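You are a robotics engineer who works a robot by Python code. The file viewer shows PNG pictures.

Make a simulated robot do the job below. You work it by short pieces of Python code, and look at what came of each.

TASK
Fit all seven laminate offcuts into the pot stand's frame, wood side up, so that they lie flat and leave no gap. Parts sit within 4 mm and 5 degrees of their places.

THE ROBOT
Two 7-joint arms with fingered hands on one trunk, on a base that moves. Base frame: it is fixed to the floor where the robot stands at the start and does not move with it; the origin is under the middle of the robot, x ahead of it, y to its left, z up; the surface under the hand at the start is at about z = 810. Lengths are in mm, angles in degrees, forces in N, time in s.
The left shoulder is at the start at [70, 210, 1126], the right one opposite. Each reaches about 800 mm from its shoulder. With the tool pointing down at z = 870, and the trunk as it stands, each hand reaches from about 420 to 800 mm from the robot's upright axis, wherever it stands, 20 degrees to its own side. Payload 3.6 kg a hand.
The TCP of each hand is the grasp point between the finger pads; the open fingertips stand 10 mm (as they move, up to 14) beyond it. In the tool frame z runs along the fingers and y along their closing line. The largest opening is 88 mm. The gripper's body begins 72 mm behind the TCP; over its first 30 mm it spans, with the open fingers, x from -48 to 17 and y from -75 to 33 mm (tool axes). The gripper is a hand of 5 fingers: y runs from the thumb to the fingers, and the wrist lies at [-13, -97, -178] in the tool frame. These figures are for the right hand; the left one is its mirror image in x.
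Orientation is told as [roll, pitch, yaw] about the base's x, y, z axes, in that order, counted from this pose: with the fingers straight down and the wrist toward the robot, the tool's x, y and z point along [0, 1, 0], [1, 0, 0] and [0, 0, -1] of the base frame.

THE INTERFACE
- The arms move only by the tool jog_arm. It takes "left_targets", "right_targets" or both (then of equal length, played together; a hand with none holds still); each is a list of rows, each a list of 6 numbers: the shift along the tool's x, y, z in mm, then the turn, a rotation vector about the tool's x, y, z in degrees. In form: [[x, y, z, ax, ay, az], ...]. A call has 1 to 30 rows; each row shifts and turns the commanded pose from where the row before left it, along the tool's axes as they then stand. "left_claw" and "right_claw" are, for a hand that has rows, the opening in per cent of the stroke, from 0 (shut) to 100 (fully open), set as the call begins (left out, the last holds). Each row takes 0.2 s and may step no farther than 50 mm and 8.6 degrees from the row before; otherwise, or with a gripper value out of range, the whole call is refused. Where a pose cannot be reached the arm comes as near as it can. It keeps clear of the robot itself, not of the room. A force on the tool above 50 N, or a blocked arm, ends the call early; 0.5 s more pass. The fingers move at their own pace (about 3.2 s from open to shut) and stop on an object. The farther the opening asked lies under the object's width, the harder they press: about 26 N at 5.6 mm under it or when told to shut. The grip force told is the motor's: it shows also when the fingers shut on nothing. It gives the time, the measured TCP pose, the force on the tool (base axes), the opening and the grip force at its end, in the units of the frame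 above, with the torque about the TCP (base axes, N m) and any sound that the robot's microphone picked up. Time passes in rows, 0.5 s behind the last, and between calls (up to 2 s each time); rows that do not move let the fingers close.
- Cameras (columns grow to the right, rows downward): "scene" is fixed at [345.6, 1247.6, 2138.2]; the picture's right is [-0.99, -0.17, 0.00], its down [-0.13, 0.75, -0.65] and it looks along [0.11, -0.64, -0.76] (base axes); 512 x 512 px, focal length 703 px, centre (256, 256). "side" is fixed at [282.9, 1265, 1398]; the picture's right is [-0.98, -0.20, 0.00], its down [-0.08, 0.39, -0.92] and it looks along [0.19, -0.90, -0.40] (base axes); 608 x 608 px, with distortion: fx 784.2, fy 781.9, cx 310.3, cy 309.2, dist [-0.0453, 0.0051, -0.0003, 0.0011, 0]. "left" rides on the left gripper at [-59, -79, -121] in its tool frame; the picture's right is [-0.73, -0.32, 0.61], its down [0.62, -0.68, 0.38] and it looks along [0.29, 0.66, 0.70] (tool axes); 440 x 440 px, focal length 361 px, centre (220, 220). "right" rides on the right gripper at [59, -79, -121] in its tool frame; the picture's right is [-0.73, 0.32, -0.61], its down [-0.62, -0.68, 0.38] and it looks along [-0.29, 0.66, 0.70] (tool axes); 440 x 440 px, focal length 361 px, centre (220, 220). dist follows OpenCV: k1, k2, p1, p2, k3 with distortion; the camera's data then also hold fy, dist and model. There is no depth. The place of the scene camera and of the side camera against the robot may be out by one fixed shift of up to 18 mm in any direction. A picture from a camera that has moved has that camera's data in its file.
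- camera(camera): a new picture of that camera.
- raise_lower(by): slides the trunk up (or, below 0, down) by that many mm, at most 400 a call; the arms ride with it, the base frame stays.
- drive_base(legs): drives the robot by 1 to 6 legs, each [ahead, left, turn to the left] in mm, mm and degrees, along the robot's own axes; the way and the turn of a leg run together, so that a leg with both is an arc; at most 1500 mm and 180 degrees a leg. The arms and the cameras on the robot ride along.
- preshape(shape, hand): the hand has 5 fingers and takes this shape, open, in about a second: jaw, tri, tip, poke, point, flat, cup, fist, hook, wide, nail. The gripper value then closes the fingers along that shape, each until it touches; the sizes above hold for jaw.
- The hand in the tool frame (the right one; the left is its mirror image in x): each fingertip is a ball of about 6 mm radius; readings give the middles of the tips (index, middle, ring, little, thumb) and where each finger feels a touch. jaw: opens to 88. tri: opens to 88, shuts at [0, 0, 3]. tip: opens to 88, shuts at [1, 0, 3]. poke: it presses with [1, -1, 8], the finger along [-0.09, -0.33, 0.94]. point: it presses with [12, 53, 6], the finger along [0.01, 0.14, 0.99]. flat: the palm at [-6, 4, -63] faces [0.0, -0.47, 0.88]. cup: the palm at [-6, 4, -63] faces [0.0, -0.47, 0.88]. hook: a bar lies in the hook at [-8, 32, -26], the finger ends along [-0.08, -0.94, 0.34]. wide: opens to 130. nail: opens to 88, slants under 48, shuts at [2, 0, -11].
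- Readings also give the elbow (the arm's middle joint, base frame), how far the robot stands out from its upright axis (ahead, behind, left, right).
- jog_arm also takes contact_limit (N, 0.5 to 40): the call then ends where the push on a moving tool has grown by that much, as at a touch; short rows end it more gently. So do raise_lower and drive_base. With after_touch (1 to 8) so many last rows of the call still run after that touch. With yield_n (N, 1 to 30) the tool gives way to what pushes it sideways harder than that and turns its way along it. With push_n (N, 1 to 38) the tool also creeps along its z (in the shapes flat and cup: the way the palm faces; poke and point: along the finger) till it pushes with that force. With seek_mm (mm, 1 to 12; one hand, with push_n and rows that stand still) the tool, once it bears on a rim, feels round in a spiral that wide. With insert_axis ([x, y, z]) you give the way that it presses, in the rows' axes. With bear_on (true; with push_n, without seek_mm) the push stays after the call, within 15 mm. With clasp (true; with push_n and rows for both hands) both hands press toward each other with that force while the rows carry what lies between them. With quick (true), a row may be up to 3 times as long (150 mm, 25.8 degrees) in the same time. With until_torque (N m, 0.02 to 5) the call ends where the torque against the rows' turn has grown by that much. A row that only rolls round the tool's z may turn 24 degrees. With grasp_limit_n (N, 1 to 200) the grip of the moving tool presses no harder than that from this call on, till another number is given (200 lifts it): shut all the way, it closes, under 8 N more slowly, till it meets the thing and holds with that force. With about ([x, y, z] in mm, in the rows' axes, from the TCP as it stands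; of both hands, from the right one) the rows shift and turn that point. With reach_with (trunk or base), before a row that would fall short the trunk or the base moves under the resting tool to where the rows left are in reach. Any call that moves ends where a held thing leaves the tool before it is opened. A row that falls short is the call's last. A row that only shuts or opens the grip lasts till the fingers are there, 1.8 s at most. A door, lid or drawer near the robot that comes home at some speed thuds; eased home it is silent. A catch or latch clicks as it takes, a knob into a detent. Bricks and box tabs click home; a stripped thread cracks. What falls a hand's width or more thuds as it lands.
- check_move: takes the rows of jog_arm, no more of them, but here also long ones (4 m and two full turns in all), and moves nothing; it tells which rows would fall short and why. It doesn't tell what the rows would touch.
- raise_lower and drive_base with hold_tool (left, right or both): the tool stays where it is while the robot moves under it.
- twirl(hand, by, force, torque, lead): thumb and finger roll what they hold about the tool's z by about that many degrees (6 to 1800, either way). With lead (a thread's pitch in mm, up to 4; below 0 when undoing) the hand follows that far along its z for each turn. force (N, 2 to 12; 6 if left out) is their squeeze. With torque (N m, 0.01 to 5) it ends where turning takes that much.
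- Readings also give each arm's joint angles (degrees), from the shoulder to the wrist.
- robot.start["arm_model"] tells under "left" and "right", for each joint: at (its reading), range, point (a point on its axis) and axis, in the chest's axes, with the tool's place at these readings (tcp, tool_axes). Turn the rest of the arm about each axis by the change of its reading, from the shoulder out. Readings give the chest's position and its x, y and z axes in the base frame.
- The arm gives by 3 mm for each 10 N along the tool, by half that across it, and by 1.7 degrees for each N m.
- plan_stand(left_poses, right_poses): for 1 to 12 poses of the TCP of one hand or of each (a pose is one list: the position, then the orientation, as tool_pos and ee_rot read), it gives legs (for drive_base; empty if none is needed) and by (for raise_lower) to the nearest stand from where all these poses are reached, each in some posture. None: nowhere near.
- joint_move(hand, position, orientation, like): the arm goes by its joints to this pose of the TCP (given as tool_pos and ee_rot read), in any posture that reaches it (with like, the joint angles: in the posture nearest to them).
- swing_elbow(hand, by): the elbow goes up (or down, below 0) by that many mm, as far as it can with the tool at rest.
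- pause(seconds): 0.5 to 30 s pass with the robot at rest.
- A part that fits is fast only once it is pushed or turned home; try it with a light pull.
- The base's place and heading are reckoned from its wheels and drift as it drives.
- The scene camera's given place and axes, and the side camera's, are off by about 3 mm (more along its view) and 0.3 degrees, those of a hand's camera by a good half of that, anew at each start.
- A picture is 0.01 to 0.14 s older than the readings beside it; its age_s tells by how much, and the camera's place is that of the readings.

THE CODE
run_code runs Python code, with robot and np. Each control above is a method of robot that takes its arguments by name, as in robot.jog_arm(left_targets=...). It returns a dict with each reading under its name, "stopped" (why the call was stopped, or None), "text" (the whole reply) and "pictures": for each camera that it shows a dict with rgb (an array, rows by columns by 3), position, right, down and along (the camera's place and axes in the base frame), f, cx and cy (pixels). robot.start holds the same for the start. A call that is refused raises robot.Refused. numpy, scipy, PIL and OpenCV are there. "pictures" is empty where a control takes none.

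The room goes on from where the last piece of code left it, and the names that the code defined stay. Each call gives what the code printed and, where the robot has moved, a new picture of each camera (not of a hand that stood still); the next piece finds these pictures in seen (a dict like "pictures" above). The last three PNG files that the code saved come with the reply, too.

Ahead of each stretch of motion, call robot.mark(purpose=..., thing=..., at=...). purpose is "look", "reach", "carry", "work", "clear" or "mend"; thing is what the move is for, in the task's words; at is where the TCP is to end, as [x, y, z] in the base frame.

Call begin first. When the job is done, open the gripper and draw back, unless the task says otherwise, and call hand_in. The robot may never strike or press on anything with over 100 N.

Request:
begin()

```text
The code runs in /workdir/runs/start0.
t: 0.0
left_tool_pos: [326.9, 447.3, 1010.9]
left_ee_rot: [-0.1, 0.1, 0.0]
left_ft_force: [-0.6, 0.0, -0.3]
left_moment: [0.0, 0.02, 0.01]
left_opening: 87.7
left_gripper_force: 0.1
left_shape: jaw
left_fingertips: [[-4.8, 49.0, 2.7], [9.8, 50.1, 2.7], [22.6, 49.8, 0.4], [35.9, 48.0, -15.5], [0.2, -50.0, 0.8]]
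left_joint angles: [-57.1, 61.5, 83.2, 131.0, 84.6, -80.9, 12.8]
left_elbow: [-32.3, 494.2, 1057.6]
right_tool_pos: [481.2, 23.7, 1127.6]
right_ee_rot: [0.0, 0.0, 0.0]
right_ft_force: [-1.2, 0.3, 0.2]
right_moment: [0.05, 0.01, 0.0]
right_opening: 87.8
right_gripper_force: 0.1
right_shape: jaw
right_fingertips: [[5.0, 49.1, 2.1], [-9.3, 50.6, 2.7], [-22.9, 49.8, 0.3], [-35.5, 48.1, -15.7], [0.1, -49.0, 0.8]]
right_joint angles: [144.2, 12.0, -117.6, 101.7, 103.1, -64.0, 82.6]
right_elbow: [261.9, -249.9, 1363.9]
trunk travel left (down, up): [-661.0, 279.0]
robot x, y, heading: [2.0, 0.2, -0.3]
stands out: [545.0, 267.0, 554.0, 309.0]
chest position: [1.9, 2.7, 1125.1]
chest axes: [[1.0, 0.0, -0.0015], [0.0, 1.0, -0.0016], [0.0015, 0.0016, 1.0]]
at 0 s; pictures: scene, right, left, side
```

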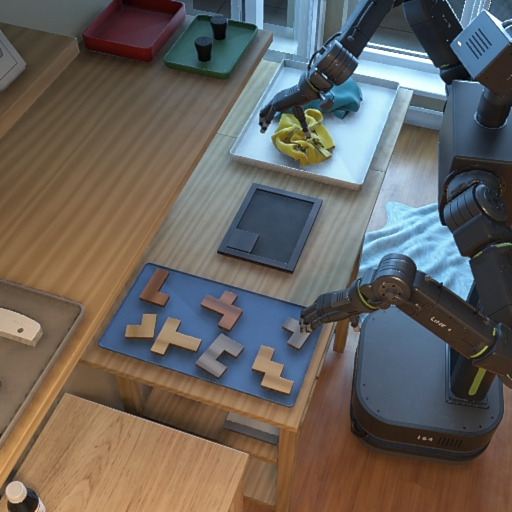

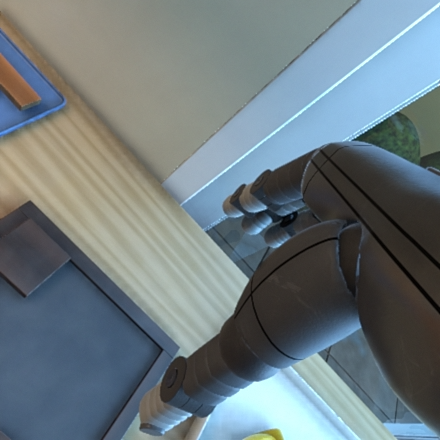

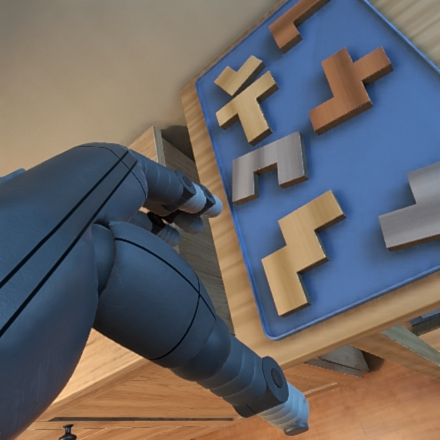

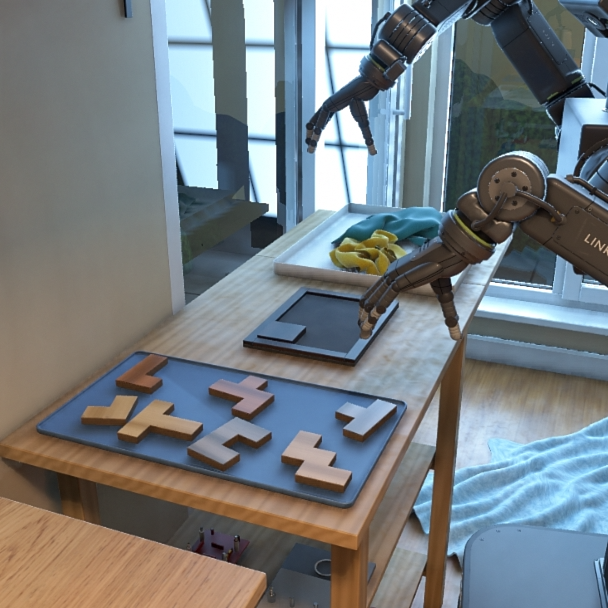

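```python
import numpy as np, cv2, json
from PIL import Image
S=robot.start
print(S.keys())
for k,p in S['pictures'].items():
    print(k,{a:(b if a!='rgb' else b.shape) for a,b in p.items()})
print(S['arm_model'])
def up(p,box,s,name):
    im=Image.fromarray(p['rgb']).crop(box); im=im.resize((int(im.width*s),int(im.height*s)),Image.BICUBIC); im.save(name)
up(S['pictures']['scene'],(80,170,350,420),4,'a.png')
up(S['pictures']['side'],(20,270,430,520),3,'b.png')
up(S['pictures']['left'],(170,0,440,350),3,'c.png')
```

```text
dict_keys(['stopped', 'text', 't', 'left_tool_pos', 'left_ee_rot', 'left_ft_force', 'left_moment', 'left_opening', 'left_gripper_force', 'left_shape', 'left_fingertips', 'left_joint angles', 'left_elbow', 'right_tool_pos', 'right_ee_rot', 'right_ft_force', 'right_moment', 'right_opening', 'right_gripper_force', 'right_shape', 'right_fingertips', 'right_joint angles', 'right_elbow', 'trunk travel left (down, up)', 'robot x, y, heading', 'stands out', 'chest position', 'chest axes', 'pictures', 'arm_model'])
scene {'position': array([ 345.6, 1247.6, 2138.2]), 'right': array([-0.9858, -0.1679,  0.    ]), 'down': array([-0.1272,  0.7472, -0.6523]), 'along': array([ 0.1095, -0.643 , -0.758 ]), 'f': 703.4, 'cx': 256.0, 'cy': 256.0, 'age_s': 0.042, 'rgb': (512, 512, 3)}
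right {'position': array([ 402.7,   82.8, 1248.5]), 'right': array([ 0.3229, -0.7256,  0.6076]), 'down': array([-0.6822, -0.6235, -0.382 ]), 'along': array([ 0.6561, -0.2911, -0.6964]), 'f': 361.3, 'cx': 220.0, 'cy': 220.0, 'age_s': 0.046, 'rgb': (440, 440, 3)}
left {'position': array([ 247. ,  390. , 1132.6]), 'right': array([-0.3251, -0.7261, -0.6059]), 'down': array([-0.6802,  0.6246, -0.3837]), 'along': array([ 0.6571,  0.2875, -0.6969]), 'f': 361.3, 'cx': 220.0, 'cy': 220.0, 'age_s': 0.025, 'rgb': (440, 440, 3)}
side {'position': array([ 282.9, 1265. , 1398. ]), 'right': array([-0.9792, -0.203 ,  0.    ]), 'down': array([-0.081 ,  0.3908, -0.9169]), 'along': array([ 0.1861, -0.8978, -0.3991]), 'f': 784.2, 'cx': 310.3, 'cy': 309.2, 'fy': 781.9, 'dist': array([-0.0453,  0.0051, -0.0003,  0.0011,  0.    ]), 'model': 'radial', 'age_s': 0.041, 'rgb': (608, 608, 3)}
{'left': {'at': [-57.08, 61.53, 83.24, 130.96, 84.64, -80.89, 12.76], 'range': [[-66.0, 170.0], [-23.0, 147.0], [-147.0, 147.0], [2.0, 144.0], [-164.0, 164.0], [-81.0, 81.0], [-172.0, 172.0]], 'point': [[68.3, 140.6, 0.5], [68.3, 208.5, 0.6], [31.5, 289.4, -23.2], [-31.2, 492.1, -67.7], [55.7, 499.9, -23.8], [226.7, 456.5, 66.2], [259.9, 456.5, 22.3]], 'axis': [[0.0, -1.0, -0.0016], [0.5447, 0.0013, -0.8386], [0.3998, -0.8795, 0.2583], [0.4541, -0.0547, -0.8893], [-0.8633, 0.2195, -0.4544], [-0.1767, -0.9749, -0.1353], [-0.6035, -0.0013, 0.7974]], 'slides': [False, False, False, False, False, False, False], 'tcp': [323.9, 444.2, -111.5], 'tool_axes': [[0.0006, 1.0, 0.0021], [1.0, -0.0006, 0.002], [0.002, 0.0021, -1.0]]}, 'right': {'at': [144.2, 11.97, -117.57, 101.66, 103.14, -63.98, 82.55], 'range': [[-66.0, 170.0], [-23.0, 147.0], [-147.0, 147.0], [2.0, 144.0], [-164.0, 164.0], [-81.0, 81.0], [-172.0, 172.0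]], 'point': [[68.3, -144.2, 0.0], [68.3, -212.1, -0.1], [120.8, -231.3, 73.0], [257.5, -250.9, 240.0], [310.0, -168.6, 236.1], [380.8, 8.0, 181.2], [414.0, 8.1, 137.3]], 'axis': [[0.0, -1.0, -0.0016], [0.812, 0.0009, -0.5837], [0.571, -0.2087, 0.794], [-0.6638, 0.4517, 0.5961], [0.3577, 0.8917, -0.2774], [0.7906, -0.1311, 0.5982], [0.6036, 0.0019, -0.7973]], 'slides': [False, False, False, False, False, False, False], 'tcp': [478.1, 21.0, 3.6], 'tool_axes': [[0.0001, 1.0, 0.0024], [1.0, -0.0001, 0.0022], [0.0022, 0.0024, -1.0]]}}
at 0 s; pictures: a.png, b.png, c.png
```

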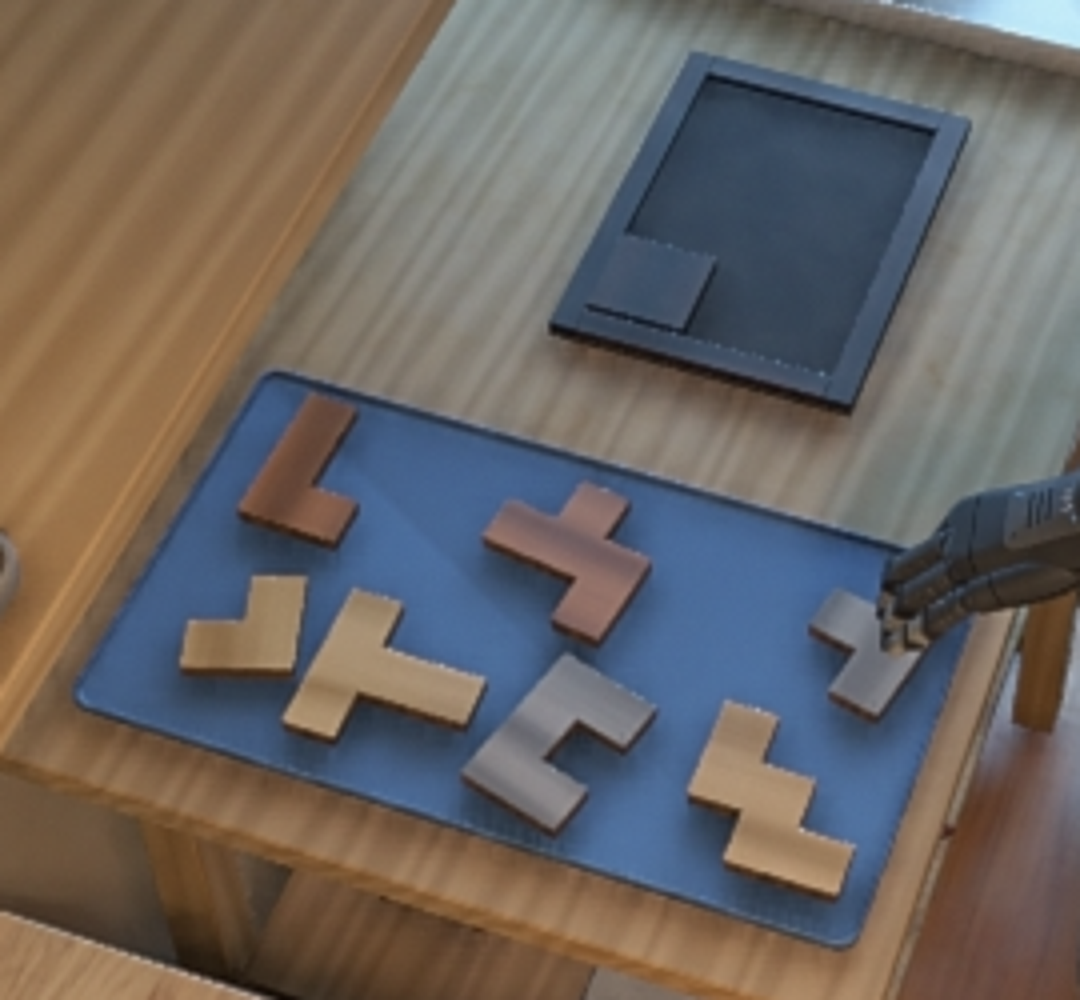

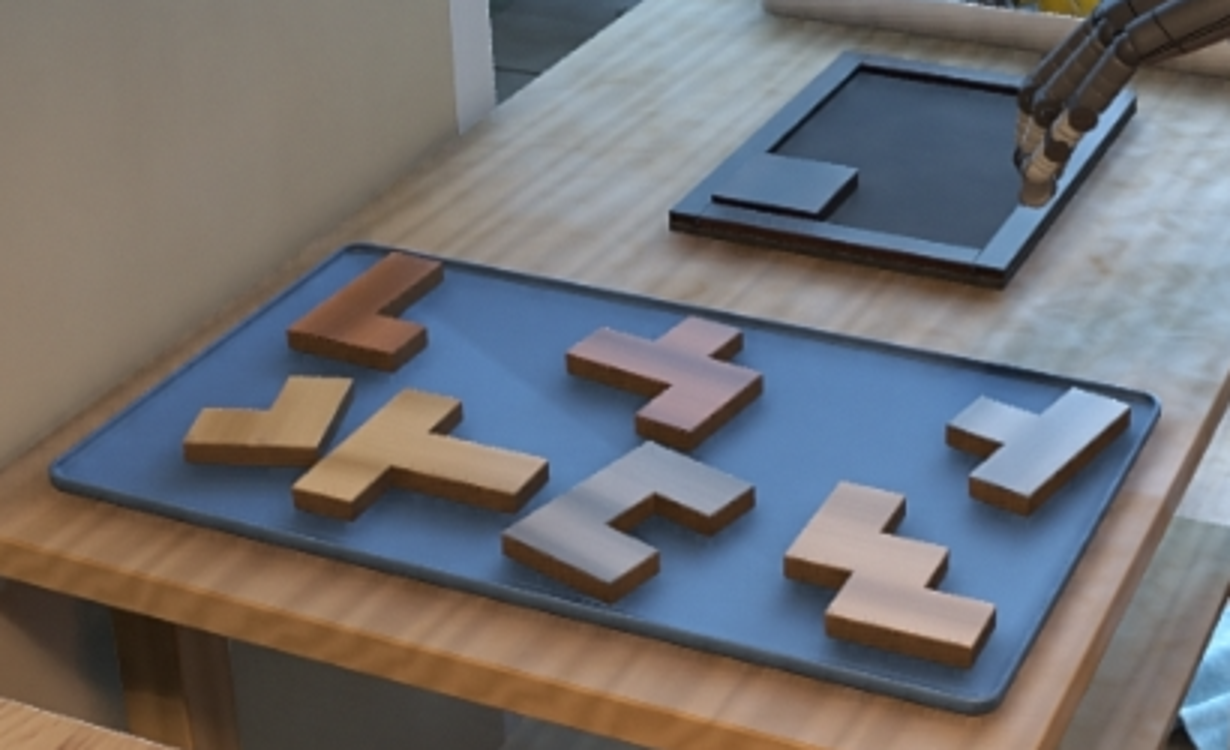

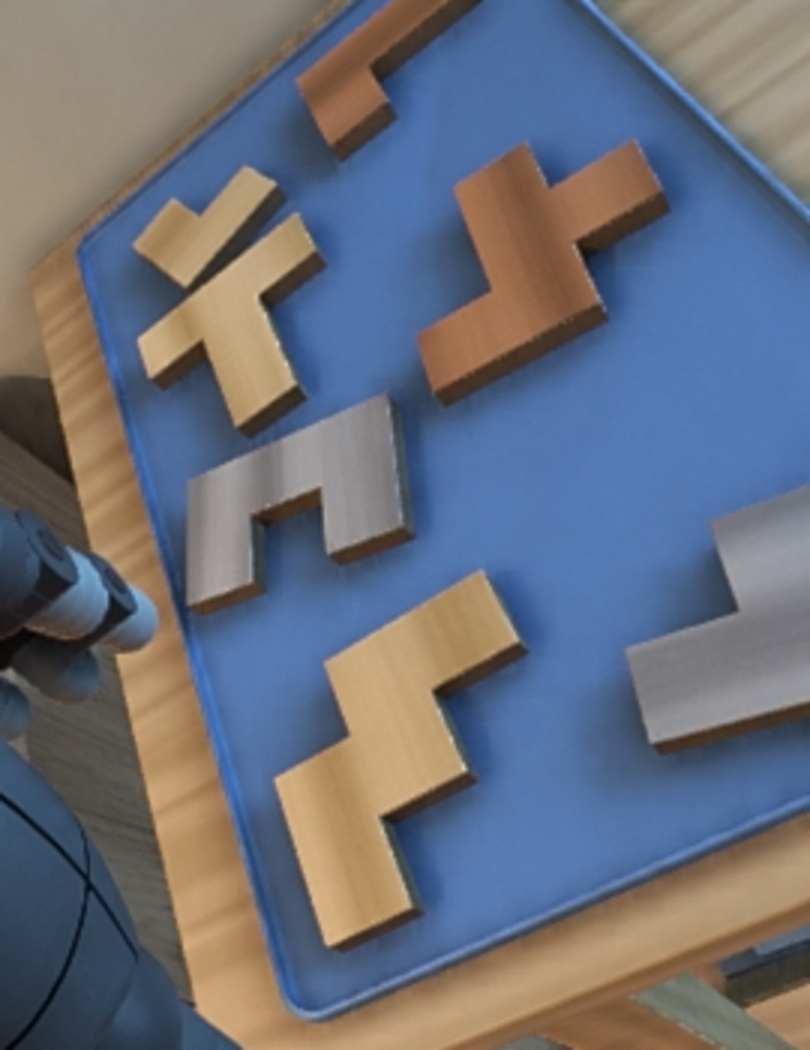

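```python
def proj(p,P):
    P=np.asarray(P,float); d=P-p['position']
    x=d@p['right']; y=d@p['down']; z=d@p['along']
    x=x/z; y=y/z
    if 'dist' in p:
        k1,k2,p1,p2,k3=p['dist']; r2=x*x+y*y; g=1+k1*r2+k2*r2**2+k3*r2**3
        x,y=x*g+2*p1*x*y+p2*(r2+2*x*x), y*g+p1*(r2+2*y*y)+2*p2*x*y
    return np.stack([p['f']*x+p['cx'],p.get('fy',p['f'])*y+p['cy']],-1)
def ray(p,uv):
    uv=np.asarray(uv,float).reshape(-1,2)
    K=np.array([[p['f'],0,p['cx']],[0,p.get('fy',p['f']),p['cy']],[0,0,1]])
    n=cv2.undistortPoints(uv[:,None,:],K,np.asarray(p.get('dist',np.zeros(5)),float))[:,0]
    return n[:,:1]*p['right']+n[:,1:]*p['down']+p['along']
def back(p,uv,z):
    r=ray(p,uv); t=(z-p['position'][2])/r[:,2]
    return p['position']+r*t[:,None]
def ortho(p,z,x0,x1,y0,y1,s=2,grid=50,pix=0.5):
    # picture: up = +x, right = -y
    xs=x1-(np.arange(int((x1-x0)*s))+.5)/s; ys=y1-(np.arange(int((y1-y0)*s))+.5)/s
    X,Y=np.meshgrid(xs,ys,indexing='ij'); uv=proj(p,np.stack([X,Y,np.full_like(X,z)],-1))-pix
    im=cv2.remap(p['rgb'],uv[...,0].astype('f4'),uv[...,1].astype('f4'),cv2.INTER_CUBIC)
    if grid:
        for x in range(int(np.ceil(x0/grid))*grid,int(x1),grid):
            r=int((x1-x)*s); cv2.line(im,(0,r),(12,r),(255,255,0),1); cv2.putText(im,str(x),(14,r+4),0,.4,(255,255,0),1)
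        for y in range(int(np.ceil(y0/grid))*grid,int(y1),grid):
            c=int((y1-y)*s); cv2.line(im,(c,0),(c,12),(255,255,0),1); cv2.putText(im,str(y),(c-12,24),0,.4,(255,255,0),1)
    return im
P0=S['pictures']
for k in ['scene','side','left']:
    Image.fromarray(ortho(P0[k],822,300,850,-50,600,1.7)).save(k+'.png')
```

```text
at 0 s; pictures: scene.png, side.png, left.png
```

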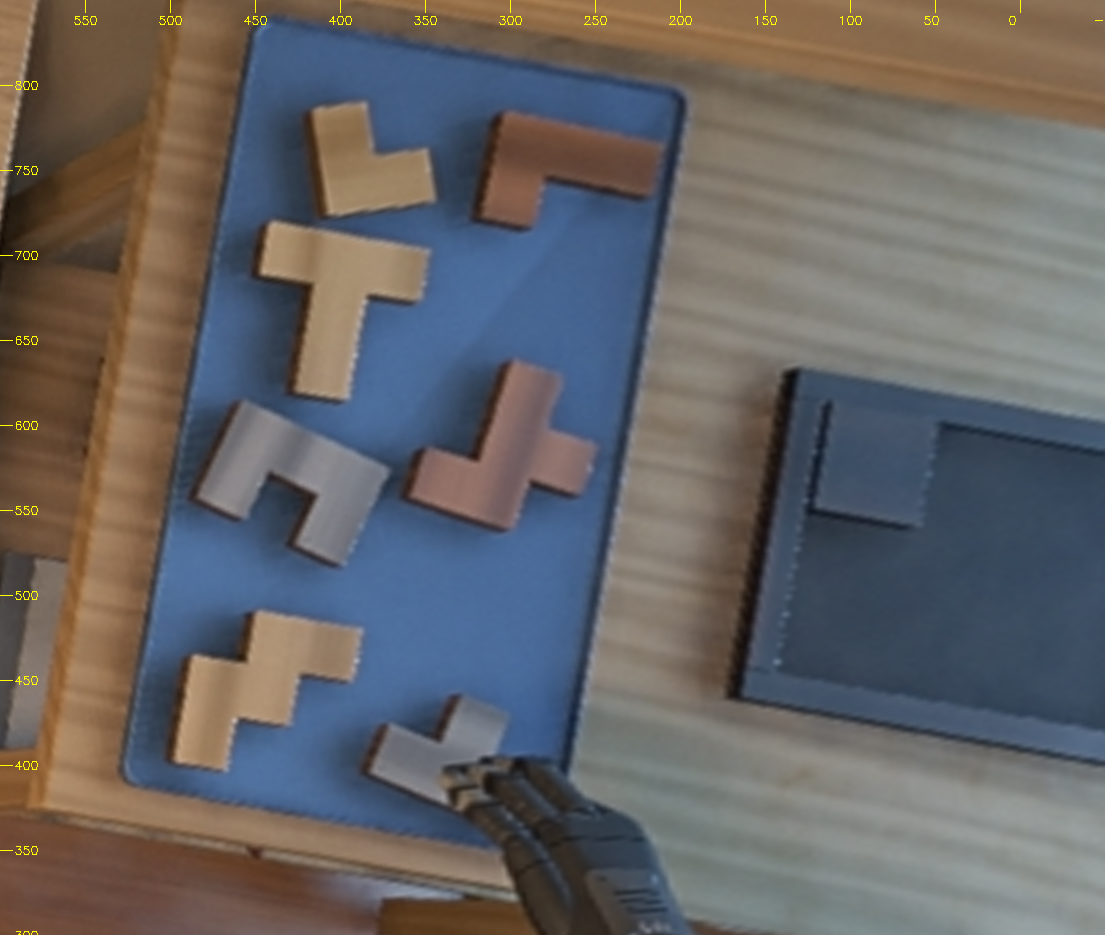

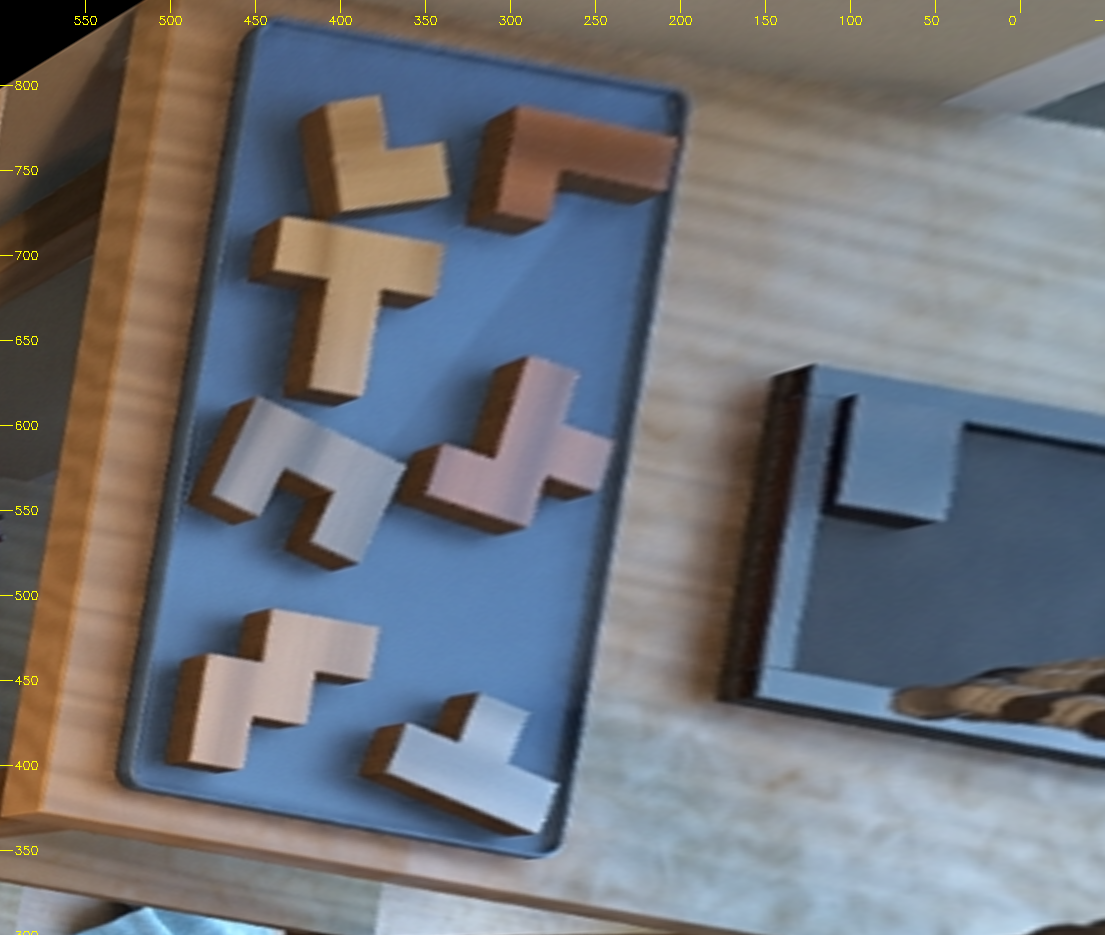

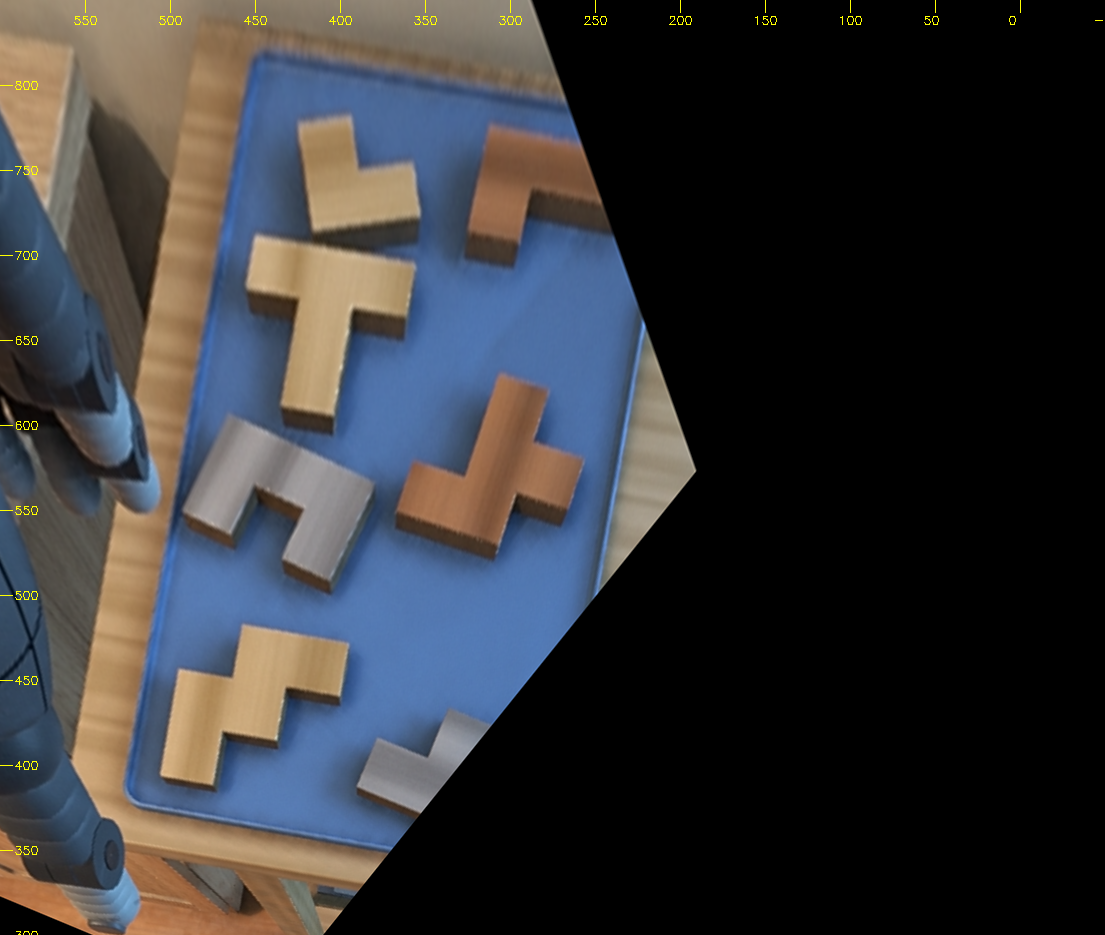

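```python
from scipy.optimize import least_squares
from scipy.spatial.transform import Rotation as Rot
from scipy.ndimage import map_coordinates, gaussian_filter1d
POLY=dict(V3=[(0,0),(2,0),(2,1),(1,1),(1,2),(0,2)],L4=[(0,0),(1,0),(1,1),(3,1),(3,2),(0,2)],
 T5=[(1,0),(2,0),(2,2),(3,2),(3,3),(0,3),(0,2),(1,2)],F5=[(0,0),(2,0),(2,1),(3,1),(3,2),(2,2),(2,3),(1,3),(1,1),(0,1)],
 U5=[(0,0),(1,0),(1,1),(2,1),(2,0),(3,0),(3,2),(0,2)],W5=[(0,0),(1,0),(1,1),(2,1),(2,2),(3,2),(3,3),(1,3),(1,2),(0,2)],
 T4=[(0,0),(3,0),(3,1),(2,1),(2,2),(1,2),(1,1),(0,1)])
clk=dict(left=dict(V3={(0,0):(312,232),(2,0):(420,216),(2,1):(413,161),(1,2):(351,114),(0,2):(298,123)},
 L4={(0,0):(469,233),(1,0):(520,241),(1,1):(530,188),(0,2):(488,124)},
 T5={(1,0):(282,406),(2,0):(334,416),(3,3):(416,263),(0,3):(255,234)},
 F5={(0,0):(397,513),(2,0):(499,544),(3,2):(584,458),(1,3):(499,373)},
 U5={(0,0):(183,511),(3,0):(331,579),(3,2):(375,483),(0,2):(230,415)},
 W5={(0,0):(161,774),(3,3):(349,644),(1,3):(243,625),(0,2):(179,669)},
 T4={(0,0):(357,786),(0,1):(377,738),(1,2):(449,708)}),
 side=dict(V3={(0,0):(342,211),(2,0):(451,196),(2,1):(443,142),(1,2):(380,95),(0,2):(326,103)},
 L4={(0,0):(497,213),(1,0):(551,222),(1,1):(561,171),(0,2):(517,106),(3,2):(677,137)},
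 T5={(1,0):(309,388),(2,0):(363,398),(3,3):(445,245),(0,3):(283,216)},
 F5={(0,0):(426,496),(2,0):(528,528),(3,2):(613,441),(1,3):(528,356)},
 U5={(0,0):(211,494),(3,0):(358,564),(3,2):(405,466),(0,2):(257,397)},
 W5={(0,0):(188,760),(3,3):(379,628),(1,3):(271,609),(0,2):(207,654)},
 T4={(0,0):(385,773),(0,1):(405,724),(1,2):(479,693),(3,0):(537,834),(3,1):(558,785)}),
 scene=dict(V3={(0,0):(327,216),(2,0):(437,201),(2,1):(429,148),(1,2):(366,101),(0,2):(312,108)},
 L4={(0,0):(480,218),(1,0):(534,228),(1,1):(544,177),(0,2):(501,112),(3,2):(661,144)},
 T5={(1,0):(295,392),(2,0):(349,401),(3,3):(431,249),(0,3):(269,220)},
 F5={(0,0):(410,498),(2,0):(512,530),(3,2):(597,444),(1,3):(512,359)},
 U5={(0,0):(196,497),(3,0):(343,566),(3,2):(390,468),(0,2):(242,400)},
 W5={(0,0):(173,761),(3,3):(363,629),(1,3):(254,611),(0,2):(191,655)},
 T4={(0,0):(367,772),(0,1):(388,724),(1,2):(459,694)}))
def R2(a): a=np.radians(a); return np.array([[np.cos(a),-np.sin(a)],[np.sin(a),np.cos(a)]])
def polymm(n,c,g):
    q=np.array(POLY[n],float)*c
    e=np.roll(q,-1,0)-q; e/=np.linalg.norm(e,axis=1)[:,None]; nin=np.stack([-e[:,1],e[:,0]],1)
    return q+g*(nin+np.roll(nin,1,0))
def place(q,pose,z):
    w=np.asarray(q)@R2(pose[2]).T+pose[:2]; return np.concatenate([w,np.full(w.shape[:-1]+(1,),z)],-1)
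def adj(p,dt,dr):
    q=dict(p); R=Rot.from_rotvec(np.radians(dr)).as_matrix()
    q['position']=p['position']+dt
    for a in ['right','down','along']: q[a]=R@p[a]
    return q
names=list(POLY)
obs=[]
for k in clk:
    for n in clk[k]:
        for v,(c_,r_) in clk[k][n].items():
            obs.append((k,n,POLY[n].index(v),proj(P0[k],[850-r_/1.7,600-c_/1.7,822])))
def unpack(x):
    poses={n:x[3*i:3*i+3] for i,n in enumerate(names)}; c,g,z=x[21:24]; sh=x[24:27]
    cams={k:adj(P0[k],x[27+6*i:30+6*i]+(sh if k!='left' else 0),x[30+6*i:33+6*i]) for i,k in enumerate(['scene','side','left'])}
    return poses,c,g,z,cams
def res(x):
    poses,c,g,z,cams=unpack(x)
    r=[(proj(cams[k],place(polymm(n,c,g)[i],poses[n],z))-uv)/0.4 for k,n,i,uv in obs]
    return np.concatenate(r+[x[24:27]/10,x[27:45]/np.array([3,3,3,.3,.3,.3]*2+[1.6]*3+[.16]*3)])
x0=np.zeros(45); x0[21:24]=32,.5,825
for i,n in enumerate(names): x0[3*i:3*i+3]=600,400,-95
sol=least_squares(res,x0); x=sol.x
np.set_printoptions(precision=2,suppress=True,linewidth=150)
poses,c,g,z,cams=unpack(x); print(poses,c,g,z,x[24:27],x[27:].reshape(3,6),np.sqrt(np.mean(sol.fun**2)))
print(np.sqrt(np.diag(np.linalg.inv(sol.jac.T@sol.jac))))
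for k in ['scene','side','right']:
    Image.fromarray(ortho(cams.get(k,P0[k]),822,360,680,-160,220,3)).save(k+'.png')
```

```text
{'V3': array([711.04, 416.06, -82.11]), 'L4': array([ 709.75,  325.82, -100.72]), 'T5': array([614.19, 466.2 , -99.87]), 'F5': array([ 546.59,  367.45, -107.61]), 'U5': array([ 547.13,  492.38, -115.1 ]), 'W5': array([ 392.92,  505.74, -100.23]), 'T4': array([ 386.04,  390.8 , -112.4 ])} 32.01147934419867 0.49919097804532214 823.2634377794617 [-4.86  4.3  -7.88] [[ 0.17 -0.27 -0.22 -0.11  0.24  0.09]
 [-0.6   0.66 -0.49 -0.08  0.06 -0.1 ]
 [ 0.12 -0.11  0.2   0.05  0.1  -0.02]] 0.5856522857840064
[3.33 2.06 0.32 3.34 2.14 0.31 2.83 1.97 0.24 2.5  1.91 0.24 2.5  1.94 0.23 1.88 1.89 0.22 1.84 1.77 0.28 0.23 0.14 2.73 3.75 6.24 4.49 2.69 2.63
 2.88 0.15 0.14 0.14 2.62 2.52 2.73 0.11 0.08 0.15 1.58 1.59 1.58 0.11 0.1  0.13]
at 0 s; pictures: scene.png, side.png, right.png
```

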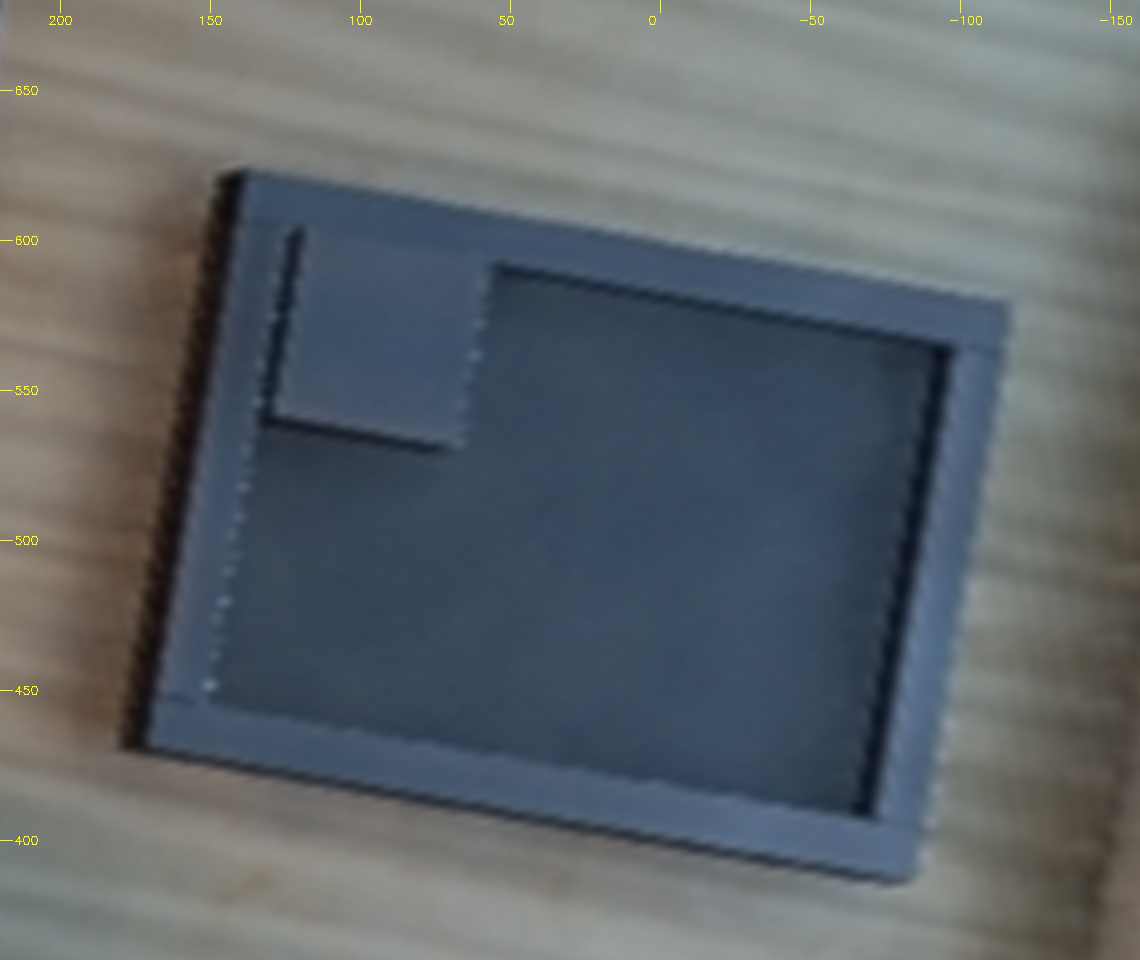

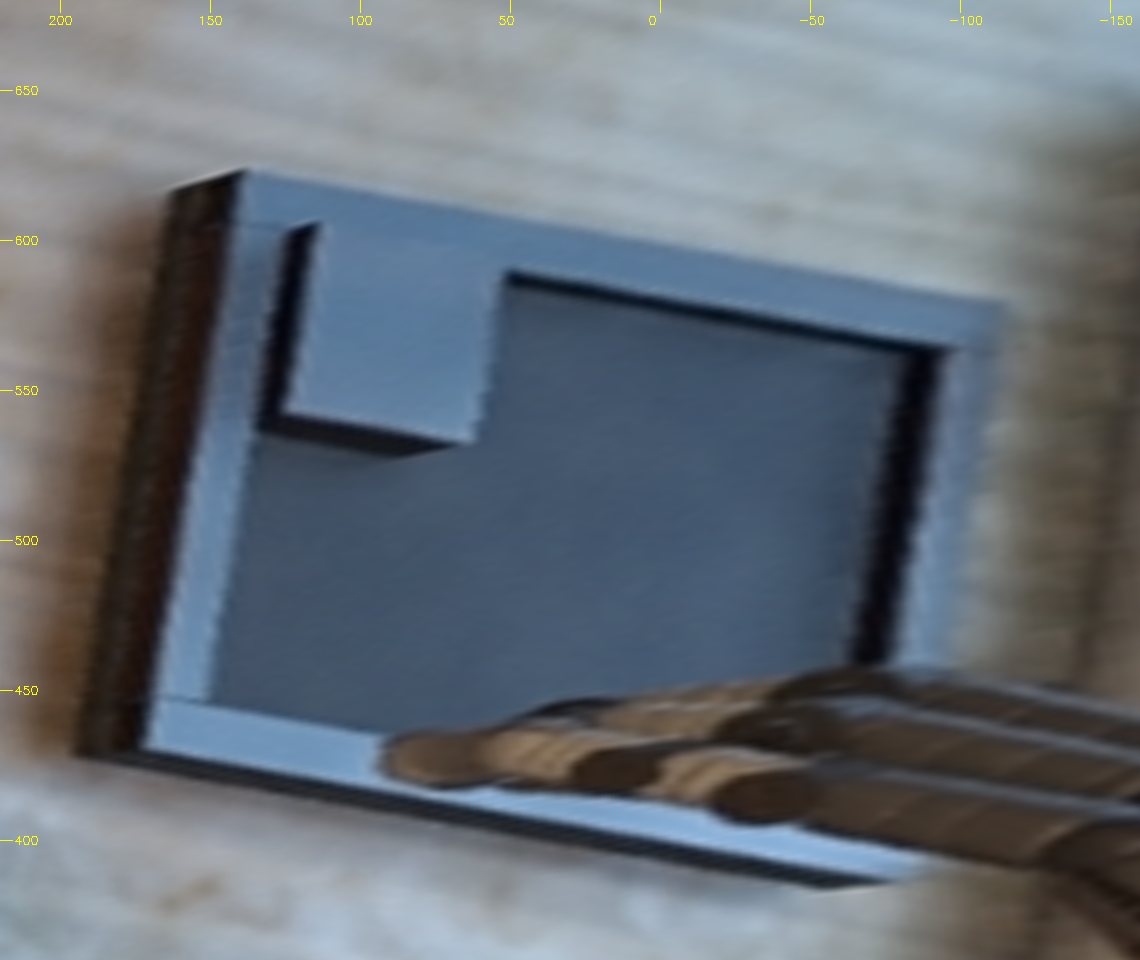

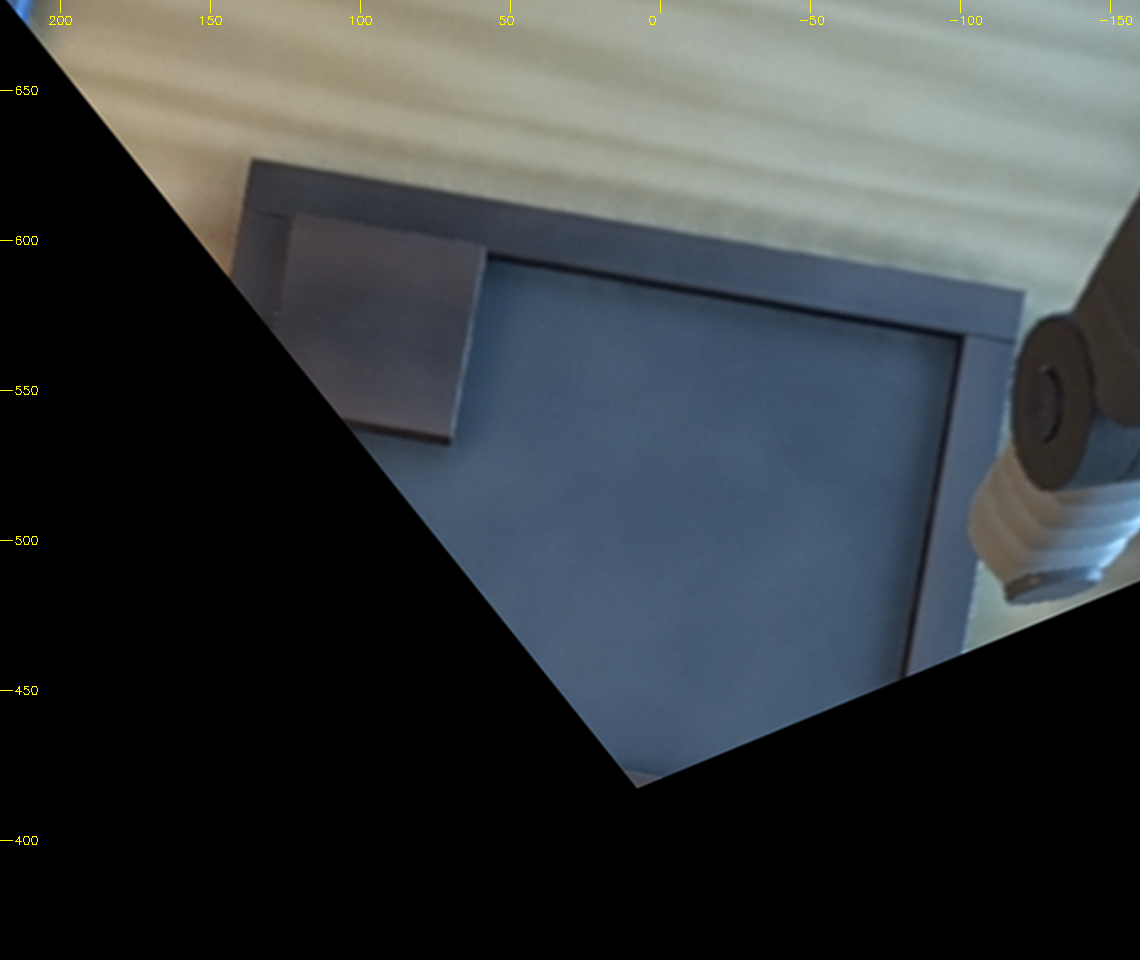

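```python
def cells(n):
    P=np.array(POLY[n],np.float32)
    return [(i,j) for i in range(3) for j in range(3) if cv2.pointPolygonTest(P,(i+.5,j+.5),False)>0]
CELL={n:cells(n) for n in names}
free={(i,j) for i in range(7) for j in range(5)}-{(0,3),(1,3),(0,4),(1,4)}
PL={}
for n in names:
    PL[n]=[]
    for k in range(4):
        cc=[tuple(np.round(R2(90*k)@(np.array(q)+.5)-.5).astype(int)) for q in CELL[n]]
        for a in range(-4,12):
            for b in range(-4,10):
                s=frozenset((int(i+a),int(j+b)) for i,j in cc)
                if s<=free: PL[n].append((k,a,b,s))
sols=[]
def rec(fr,left,cur):
    if not fr: sols.append(dict(cur)); return
    m=min(fr)
    for n in left:
        for pl in PL[n]:
            if m in pl[3] and pl[3]<=fr:
                cur[n]=pl; rec(fr-pl[3],[a for a in left if a!=n],cur); del cur[n]
rec(frozenset(free),names,{})
print(len(sols))
for s in sols:
    for j in range(4,-1,-1): print(' '.join(next((n for n in s if (i,j) in s[n][3]),'##') for i in range(7)))
    print({n:(s[n][:3],round((-99.8+90*s[n][0]-poses[n][2]+180)%360-180)) for n in s}); print()
```

```text
1
## ## T4 T5 T5 T5 V3
## ## T4 T4 T5 V3 V3
L4 W5 T4 F5 T5 U5 U5
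L4 W5 W5 F5 F5 F5 U5
L4 L4 W5 W5 F5 U5 U5
{'L4': ((1, 2, 0), 91), 'W5': ((1, 4, 0), 90), 'T4': ((3, 2, 5), -77), 'F5': ((3, 3, 3), -82), 'T5': ((0, 3, 2), 0), 'U5': ((3, 5, 3), -75), 'V3': ((1, 7, 3), 72)}
at 0 s; pictures: none, as the robot has not moved
```

```python
up(P0['scene'],(200,150,512,512),3,'a.png')
up(P0['side'],(150,300,608,608),2.5,'b.png')
def tri(obs):
    A=np.zeros((3,3)); b=np.zeros(3)
    for p,uv in obs:
        r=ray(p,uv)[0]; r/=np.linalg.norm(r); M=np.eye(3)-np.outer(r,r); A+=M; b+=M@p['position']
    return np.linalg.solve(A,b)
for z_ in (200,250,300,350):
    print(z_,back(cams['scene'],[(357,400),(362,330),(380,420),(480,432),(500,420)],z_)[:,:2].round().tolist(), back(cams['side'],[(464,600),(465,545),(490,524),(600,533)],z_)[:,:2].round().tolist())
print(back(cams['scene'],[(298,425),(412,92),(82,358)],810))
print(back(cams['side'],[(0,440),(172,314),(357,535)],810))
```

```text
200 [[209.0, 133.0], [212.0, -131.0], [135.0, 189.0], [-162.0, 178.0], [-223.0, 127.0]] [[214.0, -1.0], [216.0, -174.0], [161.0, -260.0], [-89.0, -276.0]]
250 [[212.0, 162.0], [216.0, -95.0], [140.0, 217.0], [-149.0, 205.0], [-208.0, 156.0]] [[217.0, 52.0], [219.0, -113.0], [166.0, -196.0], [-74.0, -211.0]]
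300 [[215.0, 191.0], [219.0, -60.0], [146.0, 244.0], [-136.0, 233.0], [-193.0, 185.0]] [[219.0, 106.0], [221.0, -53.0], [171.0, -132.0], [-59.0, -146.0]]
350 [[219.0, 220.0], [222.0, -24.0], [151.0, 272.0], [-123.0, 261.0], [-179.0, 214.0]] [[222.0, 159.0], [224.0, 8.0], [175.0, -67.0], [-43.0, -81.0]]
[[ 365.45  565.29  810.  ]
 [ 164.61 -618.58  810.  ]
 [ 854.84  486.92  810.  ]]
[[865.83 481.96 810.  ]
 [789.42  34.62 810.  ]
 [366.56 573.45 810.  ]]
at 0 s; pictures: a.png, b.png
```

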